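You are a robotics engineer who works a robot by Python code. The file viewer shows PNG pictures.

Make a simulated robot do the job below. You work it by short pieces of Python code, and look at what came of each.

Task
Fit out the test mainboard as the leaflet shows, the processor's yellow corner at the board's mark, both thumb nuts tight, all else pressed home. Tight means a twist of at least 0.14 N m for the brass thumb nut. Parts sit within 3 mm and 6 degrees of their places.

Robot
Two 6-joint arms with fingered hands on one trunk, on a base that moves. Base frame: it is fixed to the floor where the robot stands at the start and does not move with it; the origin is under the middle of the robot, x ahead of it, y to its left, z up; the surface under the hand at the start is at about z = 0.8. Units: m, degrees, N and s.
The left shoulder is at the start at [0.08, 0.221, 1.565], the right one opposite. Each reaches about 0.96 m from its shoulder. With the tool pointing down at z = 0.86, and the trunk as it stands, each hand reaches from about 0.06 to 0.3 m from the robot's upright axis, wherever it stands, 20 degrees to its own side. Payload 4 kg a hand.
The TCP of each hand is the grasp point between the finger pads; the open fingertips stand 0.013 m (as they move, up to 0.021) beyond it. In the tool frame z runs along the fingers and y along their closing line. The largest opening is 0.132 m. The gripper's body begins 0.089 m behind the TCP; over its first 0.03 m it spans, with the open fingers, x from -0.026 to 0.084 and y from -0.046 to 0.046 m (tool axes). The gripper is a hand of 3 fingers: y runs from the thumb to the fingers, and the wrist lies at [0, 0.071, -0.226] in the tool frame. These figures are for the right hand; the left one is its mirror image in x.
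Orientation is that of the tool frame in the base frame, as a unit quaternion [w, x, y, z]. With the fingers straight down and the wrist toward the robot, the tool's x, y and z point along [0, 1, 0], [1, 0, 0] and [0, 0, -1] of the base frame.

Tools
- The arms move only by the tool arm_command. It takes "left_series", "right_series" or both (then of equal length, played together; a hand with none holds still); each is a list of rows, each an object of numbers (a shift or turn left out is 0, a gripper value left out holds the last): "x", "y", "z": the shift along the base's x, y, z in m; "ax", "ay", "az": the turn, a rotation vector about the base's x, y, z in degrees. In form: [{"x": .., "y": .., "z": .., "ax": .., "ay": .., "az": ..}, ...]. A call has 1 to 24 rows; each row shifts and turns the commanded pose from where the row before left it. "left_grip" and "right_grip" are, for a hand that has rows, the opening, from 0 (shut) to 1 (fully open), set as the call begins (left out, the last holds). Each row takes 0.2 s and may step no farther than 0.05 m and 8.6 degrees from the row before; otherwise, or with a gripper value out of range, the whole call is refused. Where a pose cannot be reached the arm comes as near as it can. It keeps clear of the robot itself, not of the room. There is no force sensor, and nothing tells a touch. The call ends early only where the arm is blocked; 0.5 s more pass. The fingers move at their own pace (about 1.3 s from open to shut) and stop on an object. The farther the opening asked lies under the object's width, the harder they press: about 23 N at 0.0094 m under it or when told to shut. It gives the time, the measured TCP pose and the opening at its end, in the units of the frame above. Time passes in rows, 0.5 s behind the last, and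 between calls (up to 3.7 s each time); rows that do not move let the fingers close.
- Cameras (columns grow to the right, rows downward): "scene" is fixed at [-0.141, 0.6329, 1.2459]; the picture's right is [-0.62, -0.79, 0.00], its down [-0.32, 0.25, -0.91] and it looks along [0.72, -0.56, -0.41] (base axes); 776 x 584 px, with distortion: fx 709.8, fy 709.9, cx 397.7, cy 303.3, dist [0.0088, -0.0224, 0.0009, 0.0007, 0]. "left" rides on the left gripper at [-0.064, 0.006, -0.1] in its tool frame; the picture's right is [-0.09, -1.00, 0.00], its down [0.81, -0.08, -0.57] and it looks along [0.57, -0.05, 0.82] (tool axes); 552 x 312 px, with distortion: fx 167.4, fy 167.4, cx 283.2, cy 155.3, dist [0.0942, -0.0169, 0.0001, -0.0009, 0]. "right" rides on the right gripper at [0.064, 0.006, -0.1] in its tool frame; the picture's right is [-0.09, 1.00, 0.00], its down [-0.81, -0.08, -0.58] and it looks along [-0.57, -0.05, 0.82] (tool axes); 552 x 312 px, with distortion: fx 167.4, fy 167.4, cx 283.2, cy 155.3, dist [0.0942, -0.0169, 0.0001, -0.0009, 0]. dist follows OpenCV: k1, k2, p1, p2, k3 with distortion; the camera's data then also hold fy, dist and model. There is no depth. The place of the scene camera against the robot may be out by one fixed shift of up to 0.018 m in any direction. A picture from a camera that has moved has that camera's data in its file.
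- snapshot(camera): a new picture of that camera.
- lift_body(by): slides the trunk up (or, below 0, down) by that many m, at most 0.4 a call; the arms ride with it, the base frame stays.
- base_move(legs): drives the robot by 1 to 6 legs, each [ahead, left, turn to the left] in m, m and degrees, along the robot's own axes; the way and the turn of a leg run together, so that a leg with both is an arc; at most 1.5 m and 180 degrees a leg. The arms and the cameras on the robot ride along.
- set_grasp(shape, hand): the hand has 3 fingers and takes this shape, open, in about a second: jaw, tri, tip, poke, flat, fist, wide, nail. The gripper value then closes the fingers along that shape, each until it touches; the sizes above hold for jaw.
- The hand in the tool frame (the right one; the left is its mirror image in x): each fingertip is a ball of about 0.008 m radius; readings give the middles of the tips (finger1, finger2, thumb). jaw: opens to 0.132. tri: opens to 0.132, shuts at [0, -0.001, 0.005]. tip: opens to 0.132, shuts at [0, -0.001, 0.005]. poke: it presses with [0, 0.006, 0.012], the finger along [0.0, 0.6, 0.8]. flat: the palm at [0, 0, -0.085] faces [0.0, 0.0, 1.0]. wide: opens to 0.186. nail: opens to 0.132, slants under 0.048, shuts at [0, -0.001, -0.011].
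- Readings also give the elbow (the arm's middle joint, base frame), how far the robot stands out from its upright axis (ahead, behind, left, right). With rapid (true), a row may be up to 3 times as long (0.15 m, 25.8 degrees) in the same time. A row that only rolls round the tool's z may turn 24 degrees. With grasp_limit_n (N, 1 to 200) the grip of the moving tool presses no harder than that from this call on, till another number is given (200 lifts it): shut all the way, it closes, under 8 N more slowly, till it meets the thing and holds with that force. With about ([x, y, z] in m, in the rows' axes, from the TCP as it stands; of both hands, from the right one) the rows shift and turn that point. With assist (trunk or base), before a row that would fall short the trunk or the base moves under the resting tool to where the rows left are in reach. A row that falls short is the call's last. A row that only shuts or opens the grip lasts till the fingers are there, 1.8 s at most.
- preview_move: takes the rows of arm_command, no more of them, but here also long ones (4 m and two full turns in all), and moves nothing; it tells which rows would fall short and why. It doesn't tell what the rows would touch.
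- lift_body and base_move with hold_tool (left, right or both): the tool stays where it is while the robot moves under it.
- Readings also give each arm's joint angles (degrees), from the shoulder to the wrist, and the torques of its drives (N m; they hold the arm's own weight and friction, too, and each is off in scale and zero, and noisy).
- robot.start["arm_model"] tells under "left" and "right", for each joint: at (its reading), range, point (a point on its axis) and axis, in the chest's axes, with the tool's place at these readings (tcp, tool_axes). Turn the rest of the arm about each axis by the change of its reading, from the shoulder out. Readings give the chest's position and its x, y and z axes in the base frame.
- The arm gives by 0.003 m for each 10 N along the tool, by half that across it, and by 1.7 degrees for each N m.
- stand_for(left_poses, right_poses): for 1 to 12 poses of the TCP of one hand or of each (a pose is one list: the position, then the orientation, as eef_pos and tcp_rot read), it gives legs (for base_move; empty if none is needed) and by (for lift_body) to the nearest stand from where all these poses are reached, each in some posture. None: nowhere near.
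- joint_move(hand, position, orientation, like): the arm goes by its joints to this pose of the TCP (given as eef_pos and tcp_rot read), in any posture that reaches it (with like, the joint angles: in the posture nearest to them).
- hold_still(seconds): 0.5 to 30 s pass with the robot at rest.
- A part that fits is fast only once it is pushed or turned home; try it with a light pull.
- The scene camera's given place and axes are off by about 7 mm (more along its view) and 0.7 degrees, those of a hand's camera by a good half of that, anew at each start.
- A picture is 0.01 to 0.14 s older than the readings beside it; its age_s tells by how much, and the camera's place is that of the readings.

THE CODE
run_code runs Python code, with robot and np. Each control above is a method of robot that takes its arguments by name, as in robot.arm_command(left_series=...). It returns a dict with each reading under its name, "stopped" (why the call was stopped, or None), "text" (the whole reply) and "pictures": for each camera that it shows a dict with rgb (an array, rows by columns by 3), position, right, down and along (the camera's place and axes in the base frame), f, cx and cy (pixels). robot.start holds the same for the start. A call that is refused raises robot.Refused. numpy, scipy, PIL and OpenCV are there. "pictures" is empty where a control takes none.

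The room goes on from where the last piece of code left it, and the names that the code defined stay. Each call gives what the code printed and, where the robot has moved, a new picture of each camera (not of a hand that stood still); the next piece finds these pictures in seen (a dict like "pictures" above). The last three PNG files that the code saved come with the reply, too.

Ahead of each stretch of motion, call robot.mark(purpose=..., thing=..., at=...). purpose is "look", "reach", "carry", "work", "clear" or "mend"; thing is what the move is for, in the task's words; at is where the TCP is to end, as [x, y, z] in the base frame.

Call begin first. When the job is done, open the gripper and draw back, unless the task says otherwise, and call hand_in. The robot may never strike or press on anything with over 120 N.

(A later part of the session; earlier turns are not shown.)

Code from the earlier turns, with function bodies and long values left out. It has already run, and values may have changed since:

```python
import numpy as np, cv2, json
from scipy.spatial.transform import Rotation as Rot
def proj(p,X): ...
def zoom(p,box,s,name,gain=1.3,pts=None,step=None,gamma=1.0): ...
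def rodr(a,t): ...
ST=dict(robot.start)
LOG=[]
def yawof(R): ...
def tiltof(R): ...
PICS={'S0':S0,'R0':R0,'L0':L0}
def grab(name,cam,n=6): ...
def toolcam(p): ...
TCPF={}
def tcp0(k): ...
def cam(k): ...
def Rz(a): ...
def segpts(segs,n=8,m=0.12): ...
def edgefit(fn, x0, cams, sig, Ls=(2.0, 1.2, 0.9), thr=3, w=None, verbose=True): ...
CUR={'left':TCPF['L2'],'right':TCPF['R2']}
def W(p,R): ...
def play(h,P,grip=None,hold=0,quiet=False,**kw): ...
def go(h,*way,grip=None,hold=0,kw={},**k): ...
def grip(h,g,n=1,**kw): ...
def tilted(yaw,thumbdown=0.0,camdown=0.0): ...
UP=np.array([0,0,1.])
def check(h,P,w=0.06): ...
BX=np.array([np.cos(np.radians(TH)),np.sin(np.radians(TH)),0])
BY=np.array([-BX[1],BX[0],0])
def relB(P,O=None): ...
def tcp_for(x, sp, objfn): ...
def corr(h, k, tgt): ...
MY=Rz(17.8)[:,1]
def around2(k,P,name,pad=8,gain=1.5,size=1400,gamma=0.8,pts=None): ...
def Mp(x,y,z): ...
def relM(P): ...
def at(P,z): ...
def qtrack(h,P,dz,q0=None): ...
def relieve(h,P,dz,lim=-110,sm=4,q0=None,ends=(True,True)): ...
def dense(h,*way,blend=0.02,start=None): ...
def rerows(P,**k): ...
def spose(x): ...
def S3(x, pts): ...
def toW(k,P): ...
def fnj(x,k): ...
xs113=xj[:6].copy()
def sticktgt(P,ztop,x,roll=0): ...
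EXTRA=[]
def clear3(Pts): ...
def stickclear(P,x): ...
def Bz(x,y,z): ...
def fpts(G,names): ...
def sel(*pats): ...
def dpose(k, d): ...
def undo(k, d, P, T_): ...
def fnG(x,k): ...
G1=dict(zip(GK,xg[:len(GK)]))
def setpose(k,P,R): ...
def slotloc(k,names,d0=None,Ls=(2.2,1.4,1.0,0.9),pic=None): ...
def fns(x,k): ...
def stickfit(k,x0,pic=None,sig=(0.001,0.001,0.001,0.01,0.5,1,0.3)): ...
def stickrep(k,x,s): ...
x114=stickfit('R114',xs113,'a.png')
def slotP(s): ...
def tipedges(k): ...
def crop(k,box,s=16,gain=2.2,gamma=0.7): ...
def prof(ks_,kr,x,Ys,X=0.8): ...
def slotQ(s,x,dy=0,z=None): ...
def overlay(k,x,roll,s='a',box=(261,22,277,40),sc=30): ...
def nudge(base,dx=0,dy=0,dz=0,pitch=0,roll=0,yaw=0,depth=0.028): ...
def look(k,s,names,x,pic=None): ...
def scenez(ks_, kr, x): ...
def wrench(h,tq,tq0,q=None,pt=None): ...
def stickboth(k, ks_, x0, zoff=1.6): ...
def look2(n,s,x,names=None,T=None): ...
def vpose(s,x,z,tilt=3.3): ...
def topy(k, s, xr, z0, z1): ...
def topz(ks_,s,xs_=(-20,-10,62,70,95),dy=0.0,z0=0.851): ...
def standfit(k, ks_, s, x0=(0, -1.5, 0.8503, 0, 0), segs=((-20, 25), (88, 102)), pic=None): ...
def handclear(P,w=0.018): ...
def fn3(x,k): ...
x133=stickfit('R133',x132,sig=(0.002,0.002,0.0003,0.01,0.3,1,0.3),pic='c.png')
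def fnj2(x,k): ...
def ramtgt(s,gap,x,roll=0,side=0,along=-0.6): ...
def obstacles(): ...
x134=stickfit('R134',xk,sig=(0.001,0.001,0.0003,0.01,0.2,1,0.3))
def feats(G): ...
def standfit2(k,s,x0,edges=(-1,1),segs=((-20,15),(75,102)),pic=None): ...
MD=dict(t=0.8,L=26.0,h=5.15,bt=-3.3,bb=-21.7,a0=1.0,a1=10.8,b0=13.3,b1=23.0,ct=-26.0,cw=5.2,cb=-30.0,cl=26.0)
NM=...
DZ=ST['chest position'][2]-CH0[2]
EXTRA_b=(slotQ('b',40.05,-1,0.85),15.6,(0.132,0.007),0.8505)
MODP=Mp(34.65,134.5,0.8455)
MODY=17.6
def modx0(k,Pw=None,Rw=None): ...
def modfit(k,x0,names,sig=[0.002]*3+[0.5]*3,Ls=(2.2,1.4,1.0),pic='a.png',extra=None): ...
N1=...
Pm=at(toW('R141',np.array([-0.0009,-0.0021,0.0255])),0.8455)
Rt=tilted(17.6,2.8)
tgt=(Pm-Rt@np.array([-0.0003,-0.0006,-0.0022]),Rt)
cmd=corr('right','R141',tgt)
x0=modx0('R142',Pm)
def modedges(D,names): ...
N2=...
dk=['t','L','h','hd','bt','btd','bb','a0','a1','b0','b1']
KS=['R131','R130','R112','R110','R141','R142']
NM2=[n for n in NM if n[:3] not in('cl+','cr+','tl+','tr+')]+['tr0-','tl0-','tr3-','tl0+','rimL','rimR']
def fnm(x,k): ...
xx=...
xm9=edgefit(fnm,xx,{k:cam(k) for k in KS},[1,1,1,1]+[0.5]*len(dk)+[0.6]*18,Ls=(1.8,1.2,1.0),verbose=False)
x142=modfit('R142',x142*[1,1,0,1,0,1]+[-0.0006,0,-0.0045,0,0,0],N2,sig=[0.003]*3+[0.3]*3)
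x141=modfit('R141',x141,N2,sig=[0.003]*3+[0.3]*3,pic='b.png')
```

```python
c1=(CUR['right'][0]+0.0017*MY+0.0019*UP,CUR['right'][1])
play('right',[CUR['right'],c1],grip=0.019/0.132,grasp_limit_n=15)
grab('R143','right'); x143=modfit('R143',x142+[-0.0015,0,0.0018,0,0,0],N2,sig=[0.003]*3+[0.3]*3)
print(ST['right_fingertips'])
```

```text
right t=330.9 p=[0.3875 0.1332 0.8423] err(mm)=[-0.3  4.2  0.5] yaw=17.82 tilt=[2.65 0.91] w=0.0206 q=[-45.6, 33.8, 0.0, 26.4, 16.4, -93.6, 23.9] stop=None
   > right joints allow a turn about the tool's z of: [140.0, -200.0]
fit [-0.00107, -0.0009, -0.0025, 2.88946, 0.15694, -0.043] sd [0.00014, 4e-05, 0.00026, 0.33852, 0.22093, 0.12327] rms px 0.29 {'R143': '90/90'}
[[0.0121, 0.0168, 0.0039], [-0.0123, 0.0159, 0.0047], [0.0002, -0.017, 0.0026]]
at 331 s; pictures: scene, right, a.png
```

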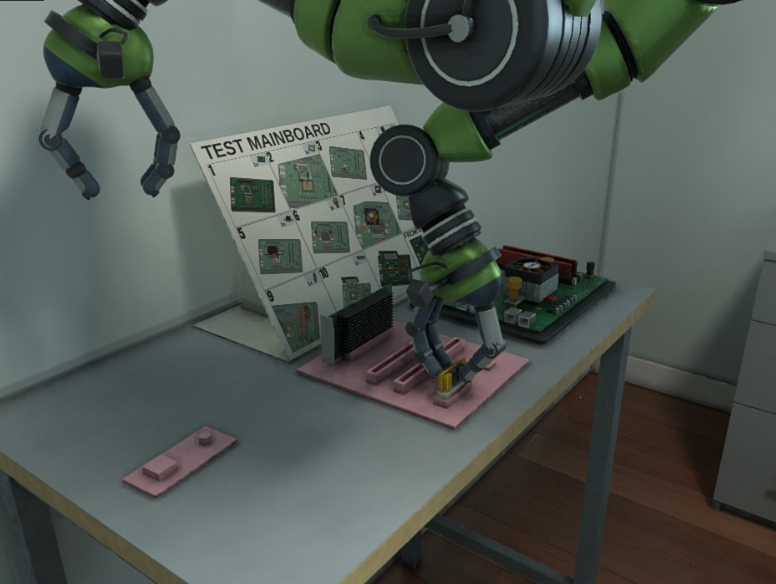

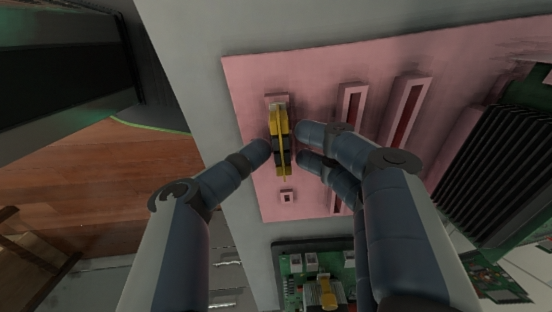

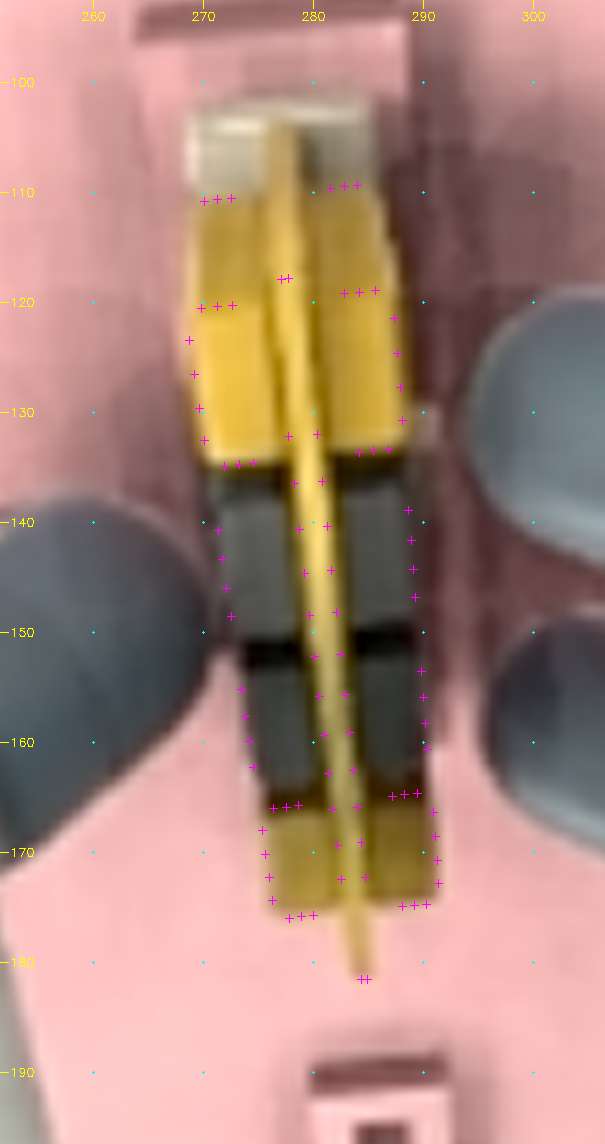

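```python
for l in LOG[-62:]:
    if 'right_fingertips' in l: print(l['time'],l['right_width'],np.round(np.array(l['right_fingertips'])*1e3,1).tolist())
print(x113 if 'x113' in globals() else None, xs113, x114, x133, x134)
```

```text
192.5 0.0212 [[11.3, 19.3, 5.7], [-12.3, 18.1, 5.6], [-0.5, -20.3, 4.1]]
197.8 0.0098 [[11.9, 12.1, 4.8], [-12.2, 10.7, 4.8], [-0.2, -14.1, 3.5]]
201.8 0.0217 [[12.0, 19.6, 5.4], [-12.0, 19.0, 6.1], [-0.2, -21.3, 3.7]]
206.8 0.01 [[11.6, 13.2, 4.9], [-10.8, 10.4, 5.1], [0.2, -13.8, 3.9]]
210.8 0.0217 [[12.6, 19.9, 6.1], [-12.6, 19.4, 4.9], [0.1, -21.3, 3.7]]
215.9 0.0095 [[12.5, 11.6, 5.0], [-11.9, 9.6, 4.8], [-0.5, -13.8, 3.2]]
219.9 0.0213 [[12.1, 20.0, 5.4], [-11.8, 18.7, 5.8], [0.2, -20.7, 4.0]]
223.2 0.01 [[11.6, 11.0, 4.3], [-12.5, 10.3, 4.9], [0.0, -14.1, 3.7]]
226.1 0.0083 [[11.0, -2.8, -0.4], [-12.3, 16.9, 6.0], [-0.6, -11.4, 2.2]]
230.3 0.0229 [[12.3, 19.4, 7.2], [-11.9, 21.0, 4.6], [0.3, -20.7, 4.2]]
232.8 0.026 [[12.7, 20.5, 6.4], [-13.2, 22.4, 6.4], [-0.5, -22.9, 4.1]]
236.3 0.009 [[11.5, 14.1, 6.7], [-12.1, 7.8, 4.7], [-0.8, -13.2, 3.2]]
240.4 0.03 [[12.2, 23.1, 5.3], [-12.5, 22.4, 5.7], [-0.1, -23.6, 3.5]]
241.7 0.03 [[12.2, 23.1, 5.3], [-12.5, 22.4, 5.7], [-0.1, -23.6, 3.5]]
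246.3 0.03 [[12.2, 23.1, 5.3], [-12.5, 22.4, 5.7], [-0.1, -23.6, 3.5]]
248.9 0.03 [[12.2, 23.1, 5.3], [-12.5, 22.4, 5.7], [-0.1, -23.6, 3.5]]
250.5 0.03 [[12.2, 23.1, 5.3], [-12.5, 22.4, 5.7], [-0.1, -23.6, 3.5]]
251.3 0.03 [[12.2, 23.1, 5.3], [-12.5, 22.4, 5.7], [-0.1, -23.6, 3.5]]
252.3 0.03 [[12.2, 23.1, 5.3], [-12.5, 22.4, 5.7], [-0.1, -23.6, 3.5]]
253.4 0.03 [[12.2, 23.1, 5.3], [-12.5, 22.4, 5.7], [-0.1, -23.6, 3.5]]
254.3 0.03 [[12.2, 23.1, 5.3], [-12.5, 22.4, 5.7], [-0.1, -23.6, 3.5]]
255.4 0.03 [[12.2, 23.1, 5.3], [-12.5, 22.4, 5.7], [-0.1, -23.6, 3.5]]
256.9 0.03 [[12.2, 23.1, 5.3], [-12.5, 22.4, 5.7], [-0.1, -23.6, 3.5]]
262.7 0.03 [[12.2, 23.1, 5.3], [-12.5, 22.4, 5.7], [-0.1, -23.6, 3.5]]
267.9 0.0187 [[11.9, 15.8, 4.4], [-11.5, 16.9, 5.4], [0.5, -18.2, 4.4]]
269.3 0.0187 [[11.9, 15.8, 4.4], [-11.5, 16.9, 5.4], [0.5, -18.2, 4.4]]
270.6 0.0039 [[12.1, 8.1, 4.6], [-12.0, 8.5, 5.0], [-1.0, -10.2, 3.2]]
272.3 0.004 [[12.1, 8.1, 4.6], [-12.0, 8.5, 5.0], [-1.0, -10.2, 3.2]]
276.7 0.004 [[12.1, 8.1, 4.6], [-12.0, 8.5, 5.0], [-1.0, -10.2, 3.2]]
277.5 0.0037 [[12.1, 8.1, 4.6], [-12.0, 8.5, 5.0], [-1.0, -10.2, 3.2]]
278.7 0.004 [[12.1, 8.1, 4.6], [-12.0, 8.5, 5.0], [-1.0, -10.2, 3.2]]
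279.5 0.0043 [[11.8, 7.8, 4.2], [-12.0, 8.5, 5.0], [-1.0, -10.2, 3.2]]
280.3 0.0043 [[11.8, 7.8, 4.2], [-12.0, 8.5, 5.0], [-1.0, -10.2, 3.2]]
281.2 0.0043 [[11.8, 7.8, 4.2], [-12.0, 8.5, 5.0], [-1.0, -10.2, 3.2]]
282.3 0.0045 [[11.8, 7.8, 4.2], [-12.0, 8.5, 5.0], [-1.0, -10.2, 3.2]]
283.4 0.0068 [[11.8, 7.8, 4.2], [-12.0, 7.9, 3.6], [0.0, -9.5, 1.9]]
284.3 0.0063 [[11.8, 7.8, 4.2], [-12.0, 7.9, 3.6], [0.0, -9.5, 1.9]]
285.7 0.0073 [[12.3, 9.8, 4.4], [-12.2, 8.7, 3.9], [0.1, -7.6, 1.1]]
286.6 0.0063 [[11.9, 9.4, 4.7], [-12.0, 9.0, 5.2], [0.1, -7.6, 1.1]]
288.9 0.0133 [[11.8, 15.0, 5.6], [-12.0, 14.8, 5.9], [-0.3, -16.1, 4.1]]
290.6 0.0 [[12.0, 4.2, 4.3], [-11.7, 3.1, 3.9], [0.6, -4.5, 3.4]]
293.5 0.0 [[12.5, 1.7, 2.9], [-11.6, -4.3, -3.2], [0.1, 1.1, -1.0]]
295.2 0.0 [[12.0, 1.3, 3.3], [-11.8, -4.5, 1.2], [-0.4, 0.1, 0.6]]
300.0 0.0144 [[12.6, 14.8, 5.5], [-11.6, 14.8, 5.4], [0.2, -16.8, 3.8]]
301.4 0.0022 [[12.0, 9.2, 5.0], [-12.4, 9.8, 4.5], [-0.1, -10.2, 3.4]]
302.3 0.0016 [[12.3, 9.5, 6.1], [-12.2, 9.4, 6.2], [-0.1, -10.2, 3.4]]
303.0 0.0079 [[11.6, 12.3, 6.0], [-11.1, 11.9, 5.8], [-0.3, -13.8, 3.7]]
307.7 0.0167 [[12.1, 16.9, 6.6], [-12.2, 16.8, 5.3], [0.1, -17.8, 4.4]]
308.9 0.0167 [[12.1, 16.9, 6.6], [-12.2, 16.8, 5.3], [0.1, -17.8, 4.4]]
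310.4 0.0025 [[11.9, 8.7, 5.0], [-12.6, 8.9, 5.1], [-1.1, -8.1, 3.7]]
311.8 0.0026 [[11.9, 8.7, 5.0], [-12.6, 8.9, 5.1], [-1.1, -8.1, 3.7]]
315.8 0.0023 [[11.9, 8.7, 5.0], [-12.6, 8.9, 5.1], [-1.1, -8.1, 3.7]]
317.3 0.0023 [[11.9, 8.7, 5.0], [-12.6, 8.9, 5.1], [-1.1, -8.1, 3.7]]
318.3 0.0023 [[12.1, 8.0, 5.0], [-11.6, 9.8, 4.0], [-1.1, -8.1, 3.7]]
319.3 0.0039 [[12.0, 9.4, 4.2], [-11.6, 9.8, 4.0], [0.1, -8.2, 3.0]]
320.0 0.0041 [[12.0, 9.4, 4.2], [-11.6, 9.8, 4.0], [0.1, -8.2, 3.0]]
321.4 0.009 [[11.9, 12.7, 5.3], [-12.7, 12.1, 5.4], [-0.2, -13.2, 4.0]]
323.2 0.0 [[11.3, 1.2, 1.6], [-12.3, -0.4, 2.9], [1.0, -2.2, 1.3]]
324.6 0.0 [[11.9, 1.2, 3.3], [-12.3, -0.2, 4.1], [-0.1, -0.5, 1.2]]
328.8 0.0322 [[11.9, 23.8, 5.7], [-12.7, 23.7, 5.3], [-0.2, -25.5, 3.5]]
330.1 0.0322 [[11.9, 23.8, 5.7], [-12.7, 23.7, 5.3], [-0.2, -25.5, 3.5]]
330.9 0.0206 [[12.1, 16.8, 3.9], [-12.3, 15.9, 4.7], [0.2, -17.0, 2.6]]
None [-0.0007 -0.0008 -0.0039  3.3    -0.4131  0.6088] [-0.0009 -0.0007 -0.0043  3.3     0.332   0.4711] [-0.0006  0.0003 -0.0026  2.4    -0.0982 -0.587 ] [-0.0007  0.0002 -0.0032  4.1    -0.105  -0.6863]
at 331 s; pictures: none, as the robot has not moved
```

```python
grip('right',0.0,n=3,grasp_limit_n=15)
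grab('R144','right'); print(ST['right_fingertips'])
N3=['rim+','rim-','rimL','rimR','top0-','top3-','top3+']+[a+s for a in('tl0','tr3','tl3','bl0') for s in '+-']+['tr0-']
x144=modfit('R144',x143,N3,sig=[0.003]*3+[1.5,0.5,0.5])
```

```text
right t=332.4 p=[0.3877 0.1333 0.8422] err(mm)=[-0.1  4.3  0.4] yaw=17.82 tilt=[2.65 0.91] w=0.0088 q=[-45.6, 33.8, 0.0, 26.4, 16.4, -93.6, 23.9] stop=None
   > right joints allow a turn about the tool's z of: [140.0, -200.0]
[[0.0117, 0.0115, 0.0058], [-0.0117, 0.0107, 0.005], [0.0002, -0.0118, 0.0032]]
fit [-0.00092, 0.00047, -0.0037, 4.33263, -0.20386, 0.98791] sd [0.00015, 5e-05, 0.00031, 0.78568, 0.26966, 0.15552] rms px 0.28 {'R144': '67/67'}
at 332 s; pictures: scene, right, a.png
```

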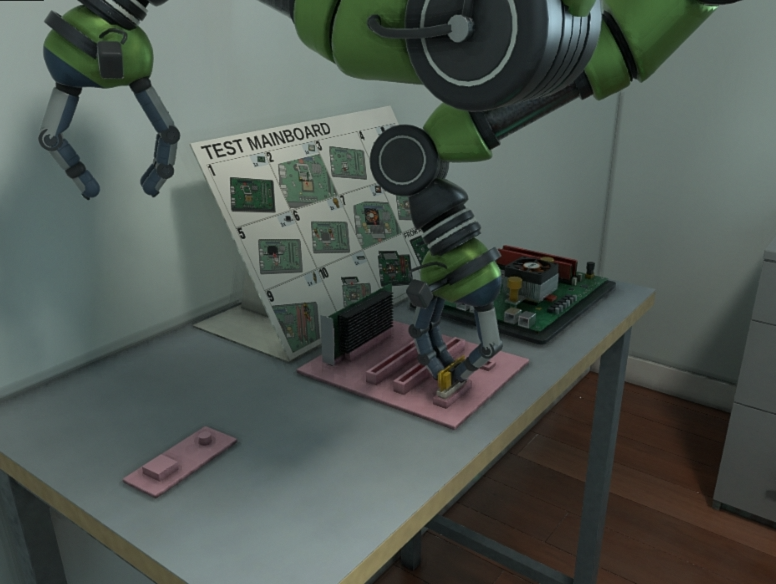

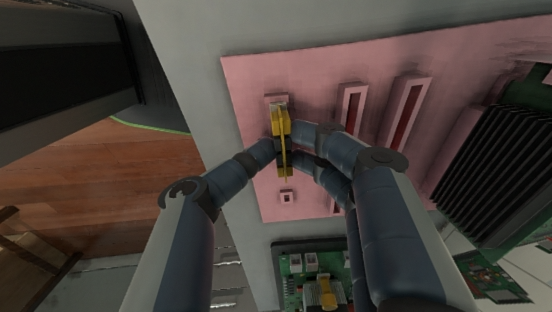

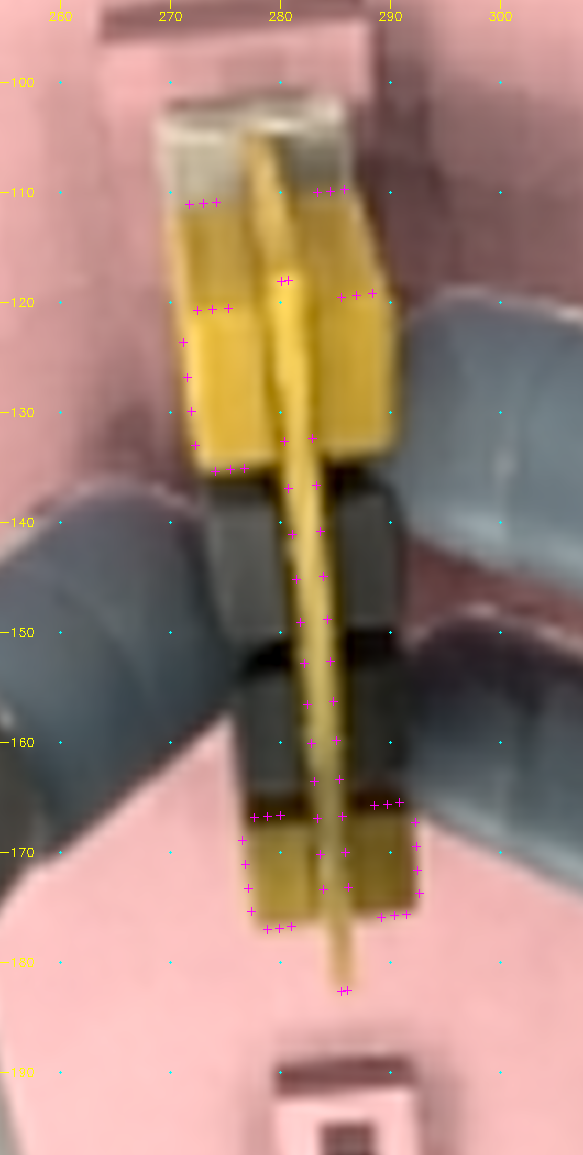

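```python
robot.mark(purpose='carry',thing='power module',at=Bz(44.87,-136.24,0.857).tolist())
p,R=CUR['right']
play('right',[(p,R)]+[(p+z*UP-0.001*min(1,z/0.01)*MY*0,R) for z in(0.004,0.012,0.024,0.036)])
grab('R145','right'); grab('S145','scene'); print(ST['right_fingertips'])
x145=modfit('R145',x144,N3,sig=[0.003]*3+[2.5,1,0.5])
Q=toW('R145',S3(x145,[[a,b,c] for a in(-8,8) for b in(-28,28) for c in(0,-45)]))
around2('S145',Q,'b.png',size=1100)
```

```text
right t=333.7 p=[0.387  0.1316 0.8793] err(mm)=[-0.8  2.6  1.5] yaw=17.66 tilt=[2.65 0.9 ] w=0.0089 q=[-45.7, 26.5, 0.0, 46.0, 17.0, -105.4, 27.5] stop=None
   > right joints allow a turn about the tool's z of: [140.0, -200.0]
[[0.0117, 0.0115, 0.0058], [-0.0117, 0.0107, 0.005], [0.0002, -0.0118, 0.0032]]
fit [-0.0016, 0.0004, -0.00286, 0.61986, -0.66394, 1.61865] sd [0.00018, 5e-05, 0.00036, 1.00843, 0.35831, 0.17403] rms px 0.35 {'R145': '67/67'}
at 334 s; pictures: scene, right, a.png, b.png
```

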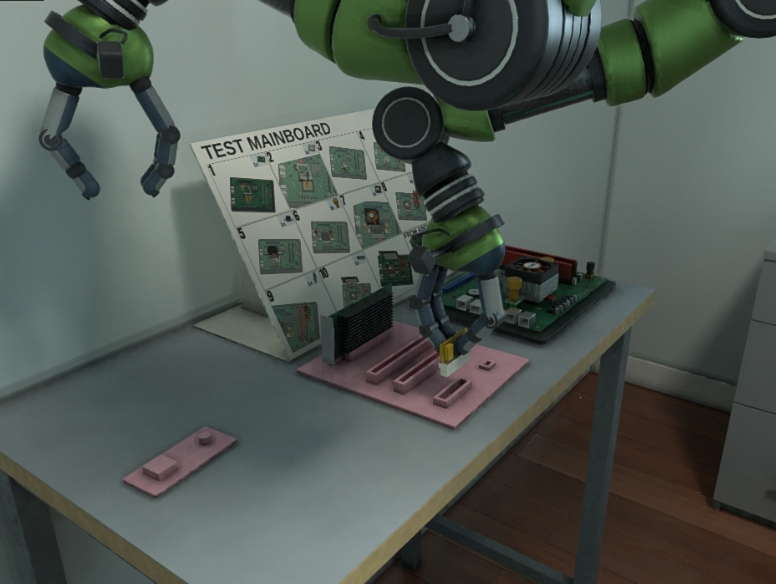

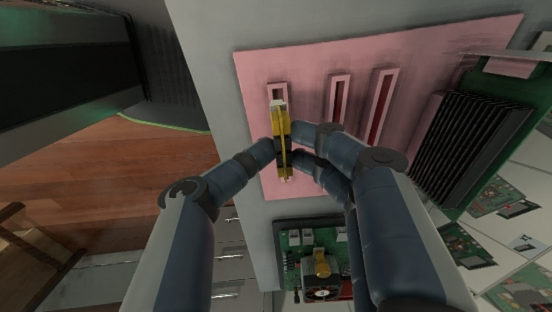

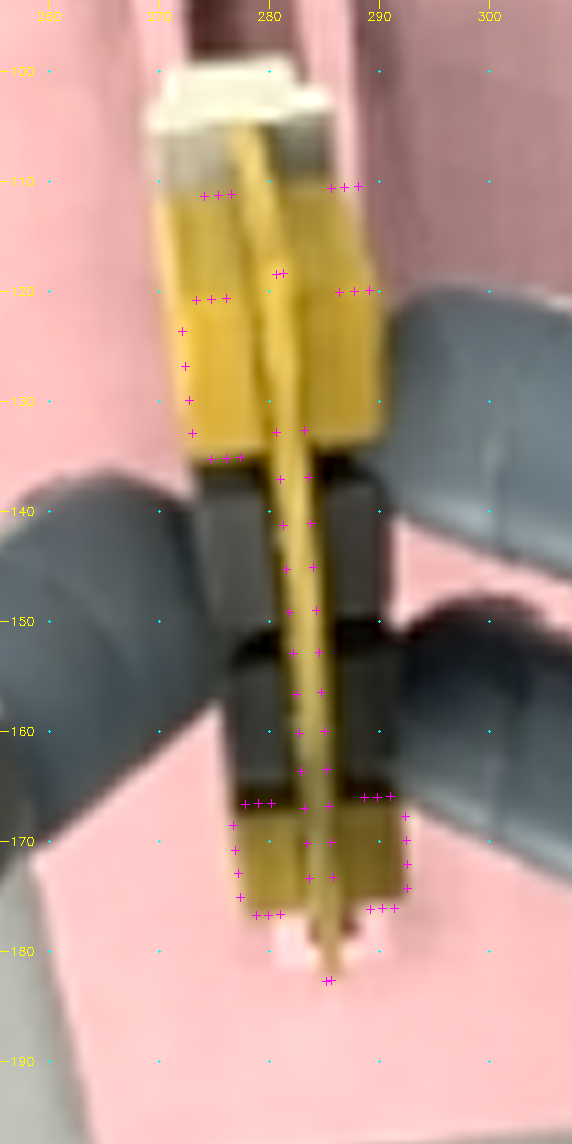

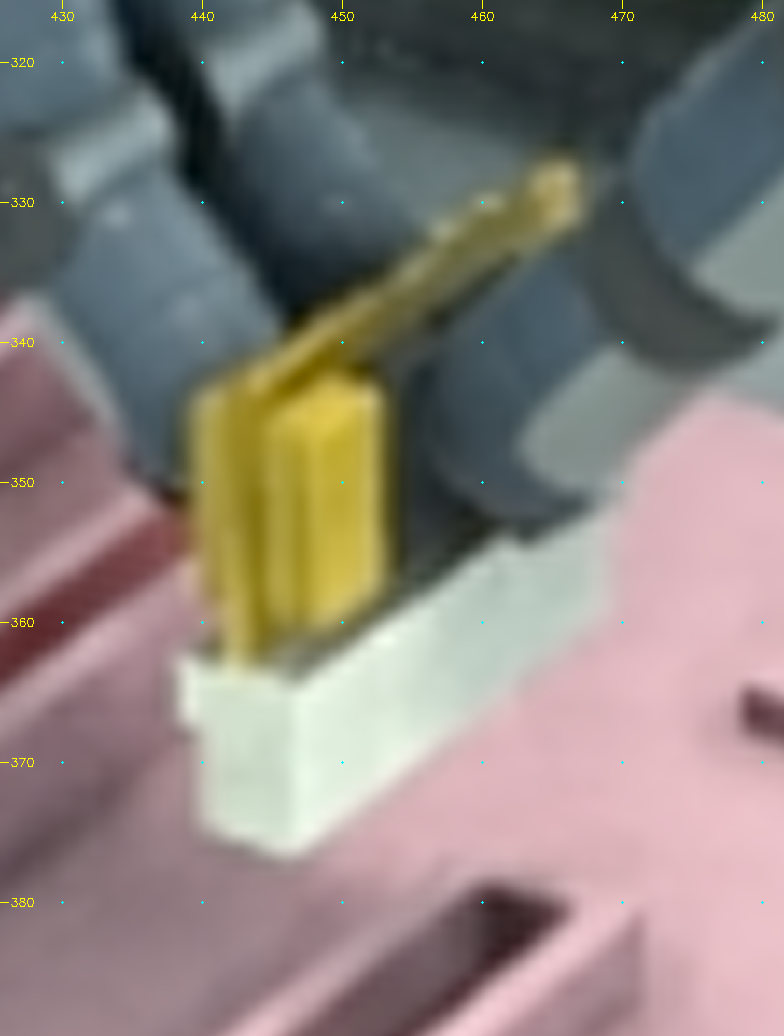

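```python
tc=toolcam(PICS['R145'])
xg_=np.array([-0.0010,0.0004,-0.0031,5.0,0,0.9])
def plugpts(pw=4.5,pl=25,pb=-41,cw=5.8,cl=26,ct=-25,cb=-30): return np.array([[s*a,b,c] for s in(-1,1) for a,b,c in((pw,pl,pb),(cw,cl,cb),(cw,cl,ct),(0.8,26,0),(5.9,23.2,-3.9),(5.9,23.2,-20.8))])
zoom(tc,(262,92,298,126),30,'a.png',gain=0.95,gamma=1.0,pts=proj(tc,S3(xg_,plugpts())),step=5)
c=cam('S145')
Q=toW('R145',S3(xg_,np.vstack([plugpts(),plugpts()*[1,-1,1]])))
zoom(c,(430,320,480,385),18,'b.png',gain=1.1,gamma=1.0,pts=proj(c,Q),step=5)
```

```text
at 334 s; pictures: a.png, b.png
```

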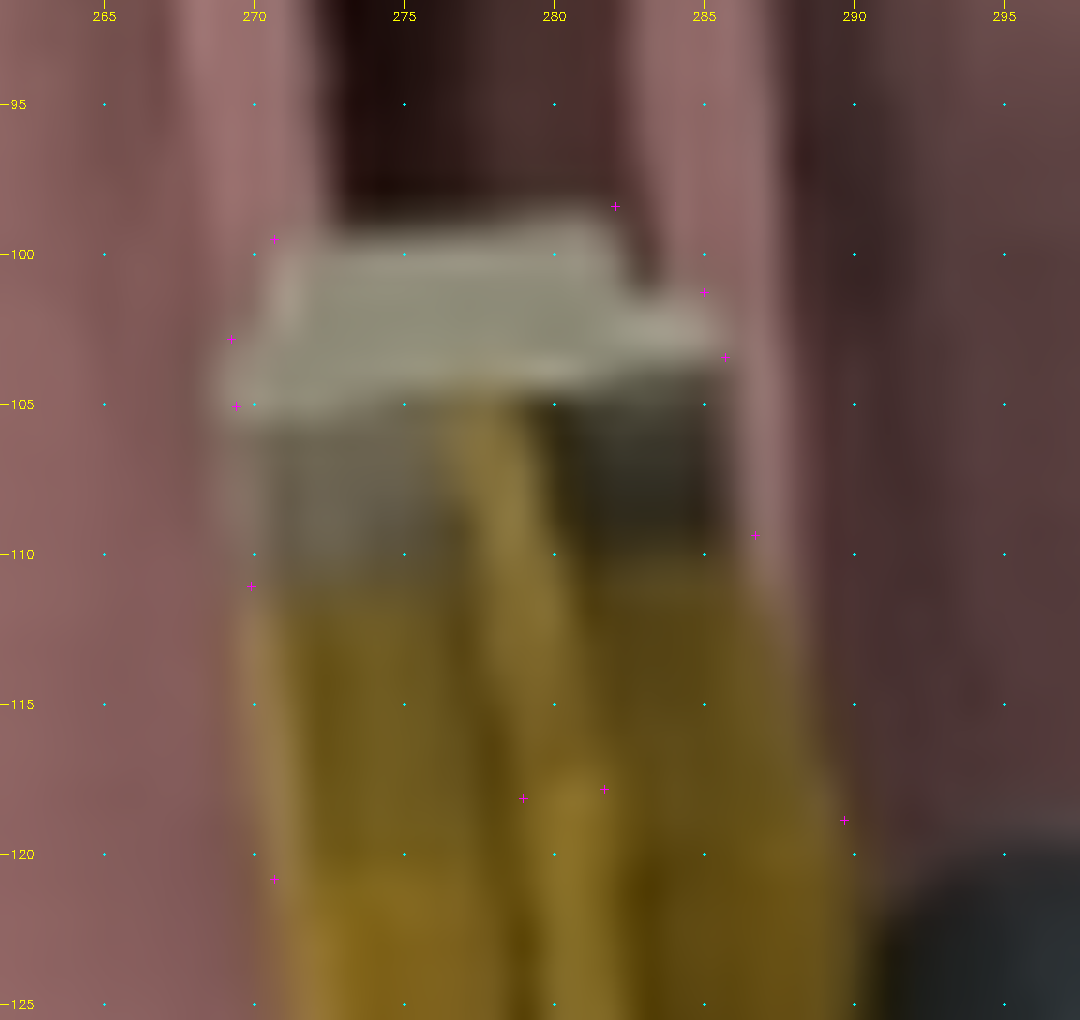

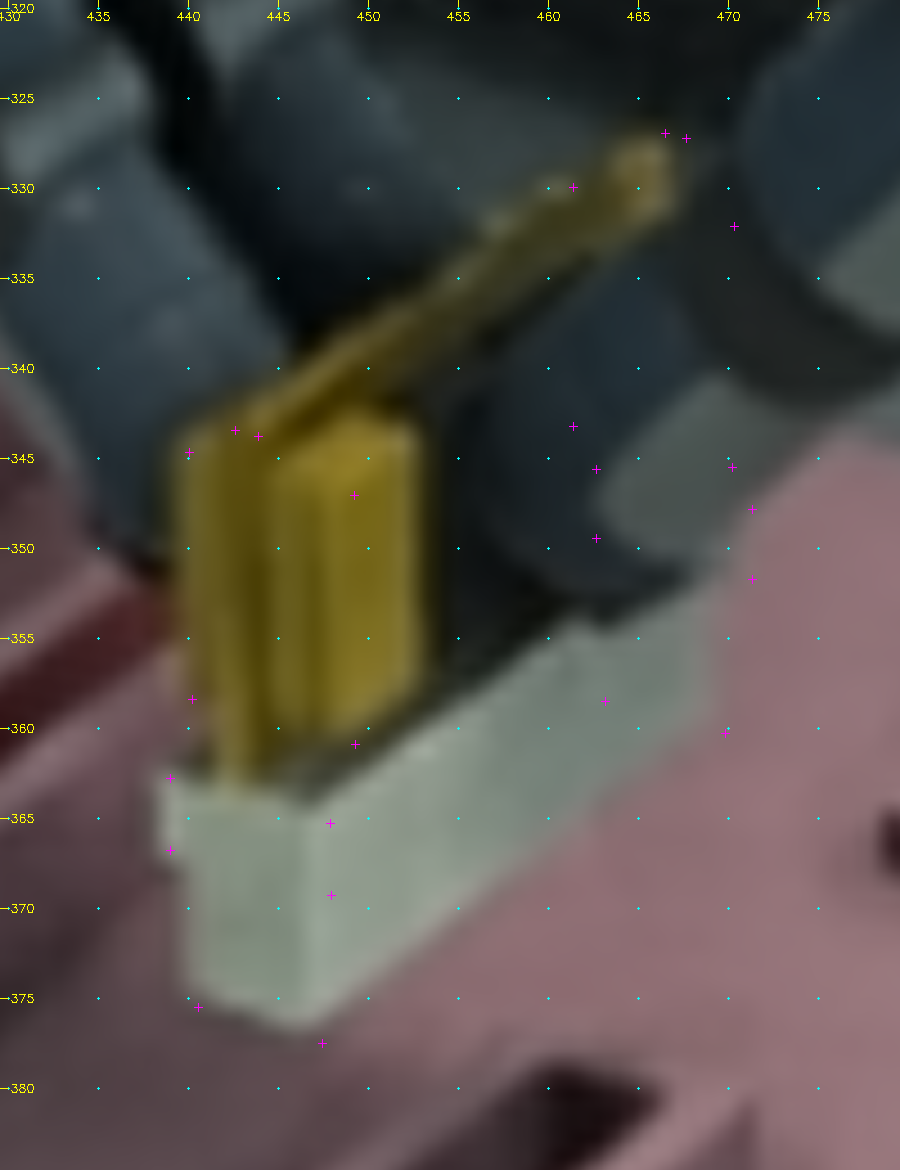

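```python
def plugedges(pw=4.5,pl=25,pb=-40.6,cw=5.85,cl=26,ct=-25,cb=-30,bottom=True,sides=(1,-1)):
    S=[([s*pw,pl,pb+0.5],[s*pw,pl,cb-2.5]) for s in sides]+[([s*cw,cl-1,ct],[s*cw,cl-3.5,ct]) for s in(1,-1)]+[([s*2.2,cl,ct],[s*5.2,cl,ct]) for s in(1,-1)]+[([s*.8,26,-5],[s*.8,26,-22]) for s in(1,-1)]
    if bottom: S+=[([-4,pl,pb],[0,pl,pb]),([0,pl,pb],[4,pl,pb])]
    return segpts([(np.array(a,float),np.array(b,float)) for a,b in S],4,0.15)
x145=modfit('R145',xg_,N3,sig=[0.002]*3+[1.5,1,0.5],extra=plugedges(),Ls=(1.3,1.0,0.9))
HC=Bz(G1['hx'],G1['hy']+np.radians(G1['dy'])*5,G1['zh']); HYAW=15.6+G1['dy']+90
def modtgt(x,h):  # plug bottom h above the header's top
    return tcp_for(x,(HC+(h+0.0406)*UP,Rz(HYAW)),spose)
tg=modtgt(x145,0.009); print(relB(tg[0]),yawof(tg[1]),tiltof(tg[1]))
hv=(tg[0]-np.array([-0.0008,0.0038,0.0015]),rodr(tg[1][:,0],np.radians(0))@tg[1])
p,R=CUR['right']
D=dense('right',W(p+0.022*UP-0.012*MY,R),W([0.43,0.03,0.93],tilted(40,3)),W(at(hv[0],0.93)+0.04*BY-0.015*BX,tilted(98,4)),W(at(hv[0],0.905),hv[1]),hv,blend=0.022)
D2,d=relieve('right',D,DZ); print(d.round(0))
P=rerows(D2); print(len(P)); print(qtrack('right',P,DZ).round(0)); print(handclear(P,0.012))
EXTRA.append(EXTRA_b)
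bot=S3(x145,[[a,b,-41] for a in(-6,6) for b in(-26,-13,0,13,26)])
print([round(1e3*clear3(p+bot@R.T)) for p,R in P]); check('right',P)
```

```text
fit [-0.00086, 0.00051, -0.00375, 5.47101, -0.15054, 1.06476] sd [0.0001, 4e-05, 0.0002, 0.17456, 0.14231, 0.12741] rms px 0.27 {'R145': '107/107'}
[[  44.   -136.41   55.18]] 106.51622392905786 [-1.6491  5.2099]
[ 0.  2.  2.  4.  6.  8.  9. 10. 11. 12. 13. 14. 15. 15. 16. 17. 17. 18. 18. 18. 18. 18. 18. 18. 18. 18. 18. 18. 18. 18. 17. 17. 17. 16. 16. 15. 14. 14. 13.
 12. 11. 10.  9.  8.  7.  6.  5.  3.  2.  1.  0.  0.  0.  0.  0.  0.  0.  0.  0.  0.  0.  0.  0.  0.  0.  0.  0.  0.  0.  0.  0.  0.  0.  0.  0.  0.  0.  0.
  0.  0.  0.]
17
[[ -45.   26.    0.   46.   17. -105.   27.    0.]
 [ -45.   23.    0.   54.   17. -107.   27.    0.]
 [ -43.   17.    0.   65.   15. -108.   25.    0.]
 [ -42.   12.    0.   74.   11. -108.   17.    0.]
 [ -39.    8.    0.   81.    5. -109.    8.    0.]
 [ -37.    6.    0.   85.   -1. -110.   -2.    0.]
 [ -33.    5.    0.   87.   -8. -109.  -13.    0.]
 [ -29.    5.    0.   86.  -15. -109.  -25.    0.]
 [ -26.    7.    0.   83.  -21. -108.  -36.    0.]
 [ -23.   10.    0.   79.  -26. -108.  -47.    0.]
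 [ -20.   14.    0.   74.  -30. -108.  -56.    0.]
 [ -16.   15.    0.   72.  -33. -103.  -67.    0.]
 [ -11.   16.    0.   71.  -35.  -96.  -77.    0.]
 [  -7.   17.    0.   70.  -36.  -88.  -87.    0.]
 [  -2.   19.    0.   63.  -35.  -78.  -95.    0.]
 [  -1.   22.    0.   55.  -35.  -71.  -96.    0.]
 [  -1.   23.    0.   50.  -36.  -68.  -94.    0.]]
[20, 28, 38, 48, 59, 82, 85, 60, 53, 46, 45, 46, 48, 54, 54, 40, 30]
[0, 3, 15, 26, 37, 61, 72, 43, 31, 25, 22, 23, 24, 32, 26, 21, 21]
rows 16 max [0.042 7.914] leaf (np.float64(0.113), np.float64(0.248))
every row is in reach
at 334 s; pictures: scene, a.png
```

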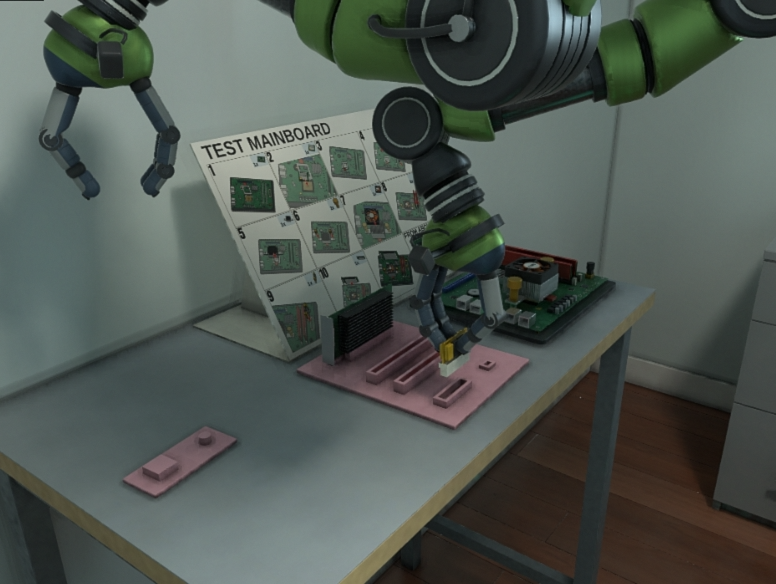

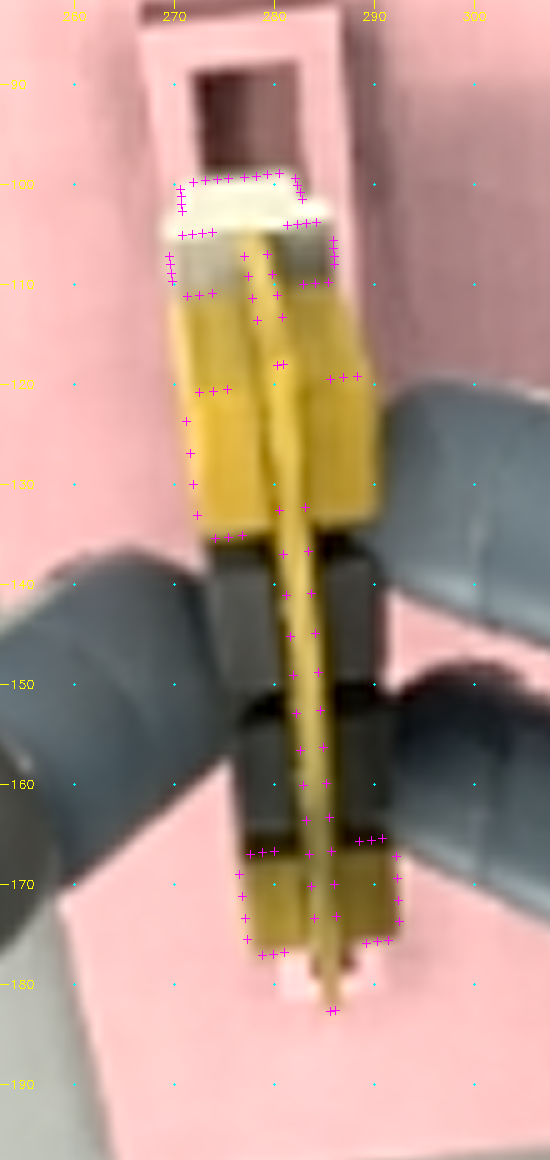

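```python
play('right',P)
grab('R146','right'); grab('S146','scene'); print(ST['right_fingertips'])
x146=modfit('R146',x145,N3,sig=[0.002]*3+[1.5,1,0.5],extra=plugedges(),Ls=(1.3,1.0,0.9))
T0m=np.array(ST['right_joint torques'])
Q=np.array([Bz(45+dx,-120+dy,0.82) for dx in(-100,50) for dy in(-40,45)])
around2('R146',Q,'b.png',size=1400)
```

```text
right t=337.5 p=[ 0.5923 -0.2581  0.877 ] err(mm)=[-3.1  3.1  3.4] yaw=106.68 tilt=[-1.73  4.72] w=0.0088 q=[-1.4, 22.3, 0.0, 52.8, -36.3, -69.3, -93.8] stop=None
   > right joints allow a turn about the tool's z of: [40.0, -60.0]
[[0.0117, 0.0115, 0.0058], [-0.0117, 0.0107, 0.005], [0.0002, -0.0118, 0.0032]]
fit [-0.00121, 0.00037, -0.00432, 4.36886, 1.23431, 0.38769] sd [0.00012, 4e-05, 0.00022, 0.18622, 0.16209, 0.14574] rms px 0.29 {'R146': '107/107'}
at 337 s; pictures: scene, right, a.png, b.png
```

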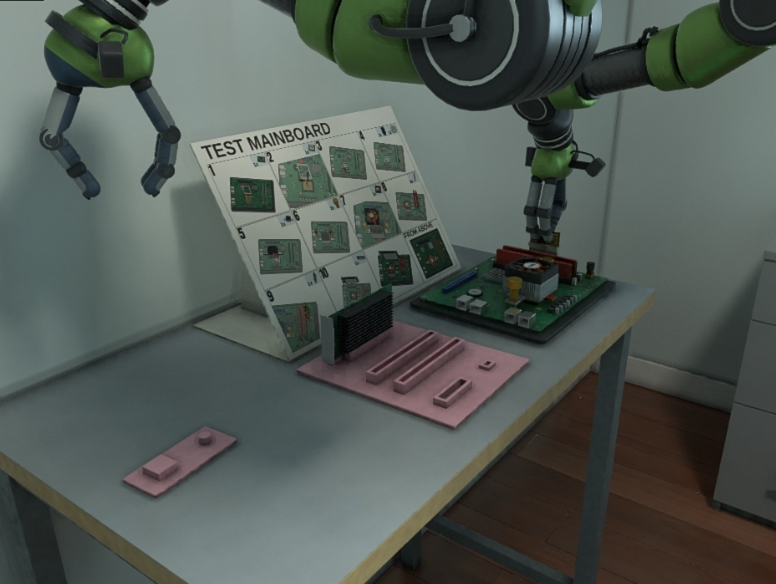

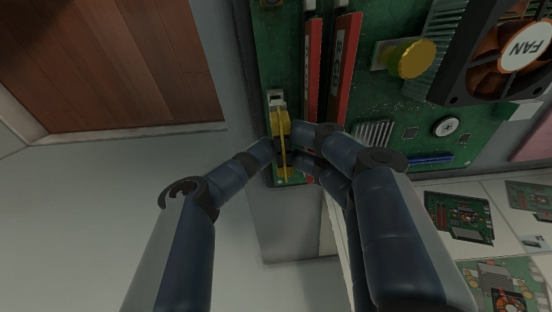

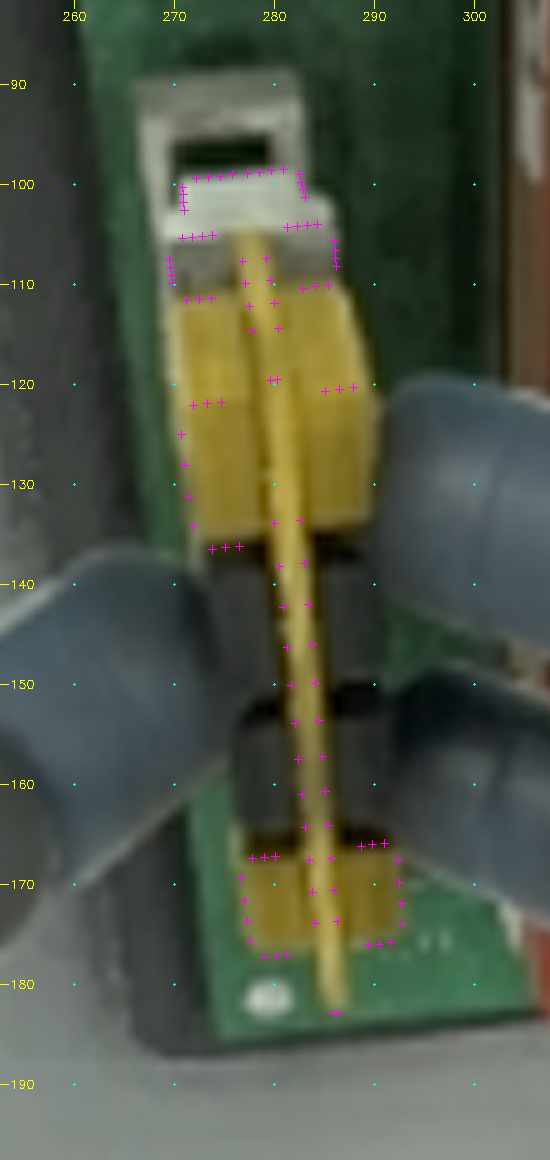

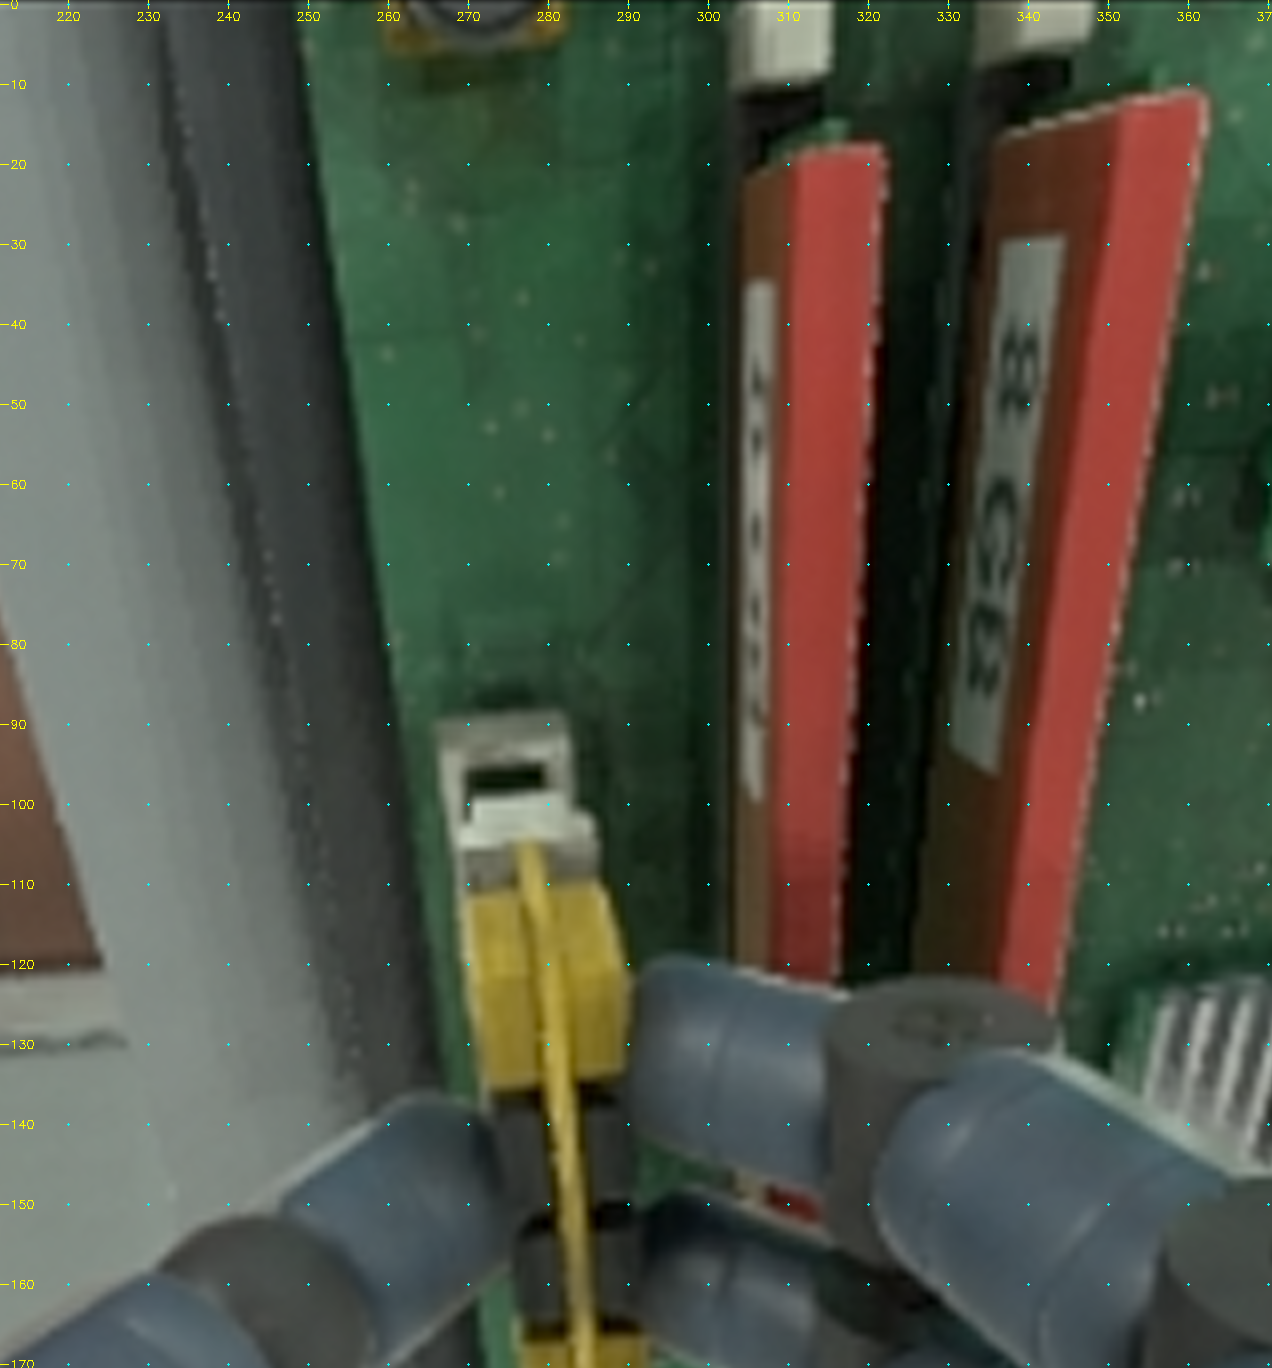

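```python
N4=[n for n in N3 if n not in('rimL','tl0+','tl0-')]+['top0+']
def HB(x,y,z=None): return Bz(G1['hx']+x,G1['hy']+y+np.radians(G1['dy'])*(G1['hx']+x-40),G1['zh'] if z is None else z)
hl,hw,ht=G1['hl'],G1['hw'],G1['ht']
def boardedges(ln=6.0,inner=True,rl=(-22,18),near=True):
    S=[];
    def add(a,b,n): S.append(segpts([(a,b)],n,0.12))
    if inner:
        add(HB(-hl+ht,-hw+ht),HB(-hl+ht,hw-ht),8)
        add(HB(-hl+ht,-hw+ht),HB(-hl+ln,-hw+ht),3); add(HB(-hl+ht,hw-ht),HB(-hl+ln,hw-ht),3)
    add(HB(-hl,-hw),HB(-hl+ln+(4 if inner else 0),-hw),6); add(HB(-hl,hw),HB(-hl+ln,hw),5)
    add(HB(-hl,-hw,0.8165),HB(-hl,hw,0.8165),8)
    for s,dy,dx,z in(('a',1.0,-1.04,0.8499),('b',-1.02,-0.25,0.8505)):
        for e in(-1,1): add(slotQ(s,rl[0],dy+e*3.2,z-0.0003),slotQ(s,rl[1],dy+e*3.2,z-0.0003),8)
        if near: add(slotQ(s,40.05+dx-64.5,dy-3,z-0.0002),slotQ(s,40.05+dx-64.5,dy+3,z-0.0002),5)
    return np.vstack([a for a,b in S]),np.vstack([b for a,b in S])
def hloc(k,E,d0=None,Ls=(2.2,1.4,1.0,0.9),pic='b.png',sig=0.15):
    p,R=tcp0(k); setpose(k,p+(0 if d0 is None else d0),R)
    def fn(x,kk): return undo(k,x,*E)
    d=edgefit(fn,[0]*6,{k:cam(k)},[0.001]*3+[sig]*3,Ls=Ls)
    setpose(k,*dpose(k,d)); P,R=TCPF[k]; print(k,'tcp',relB(P),'vs reading',((P-p)*1e3).round(2),'yaw %.2f'%yawof(R),tiltof(R).round(2))
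    if pic: around2(k,E[0],pic,pts=E[0],size=1300)
def modrep(k,x):
    p,R=TCPF[k]; c,Rm=spose(x); Rw=R@Rm
    b=toW(k,S3(x,[[0,25,-40.6],[0,-25,-40.6],[0,0,0]])); r=relB(b,HC)
    print('plug near end',r[0]+[25,0,0],'far end',r[1]-[25,0,0],'rim',r[2],' lean(deg) BX %.2f BY %.2f'%(np.degrees(Rw[:,2]@BX),np.degrees(Rw[:,2]@BY)))
    return r
x146=modfit('R146',x145,N4,sig=[0.0005]*3+[0.5,0.3,0.3],extra=plugedges(),Ls=(1.0,0.9))
hloc('R146',boardedges()); modrep('R146',x146); modrep('R146',x145)
```

```text
fit [-0.00112, 0.00035, -0.00419, 4.51172, 0.87105, 0.5884] sd [0.00015, 4e-05, 0.00023, 0.17976, 0.26443, 0.1439] rms px 0.28 {'R146': '103/103'}
fit [0.00127, 0.00061, -0.00166, 0.00752, -0.0094, 0.05684] sd [0.0001, 0.00013, 0.00016, 0.13294, 0.1247, 0.08506] rms px 0.23 {'R146': '75/75'}
R146 tcp [[  44.3  -135.62   55.9 ]] vs reading [ 1.27  0.61 -1.66] yaw 106.69 [-1.7   4.77]
plug near end [-0.24  0.76 10.65] far end [-0.25  1.26  9.64] rim [ 0.58  0.64 50.73]  lean(deg) BX 1.16 BY -0.53
plug near end [0.2  0.51 9.78] far end [0.2  0.55 9.65] rim [ 0.31  0.83 50.32]  lean(deg) BX 0.15 BY 0.42
at 337 s; pictures: a.png, b.png
```

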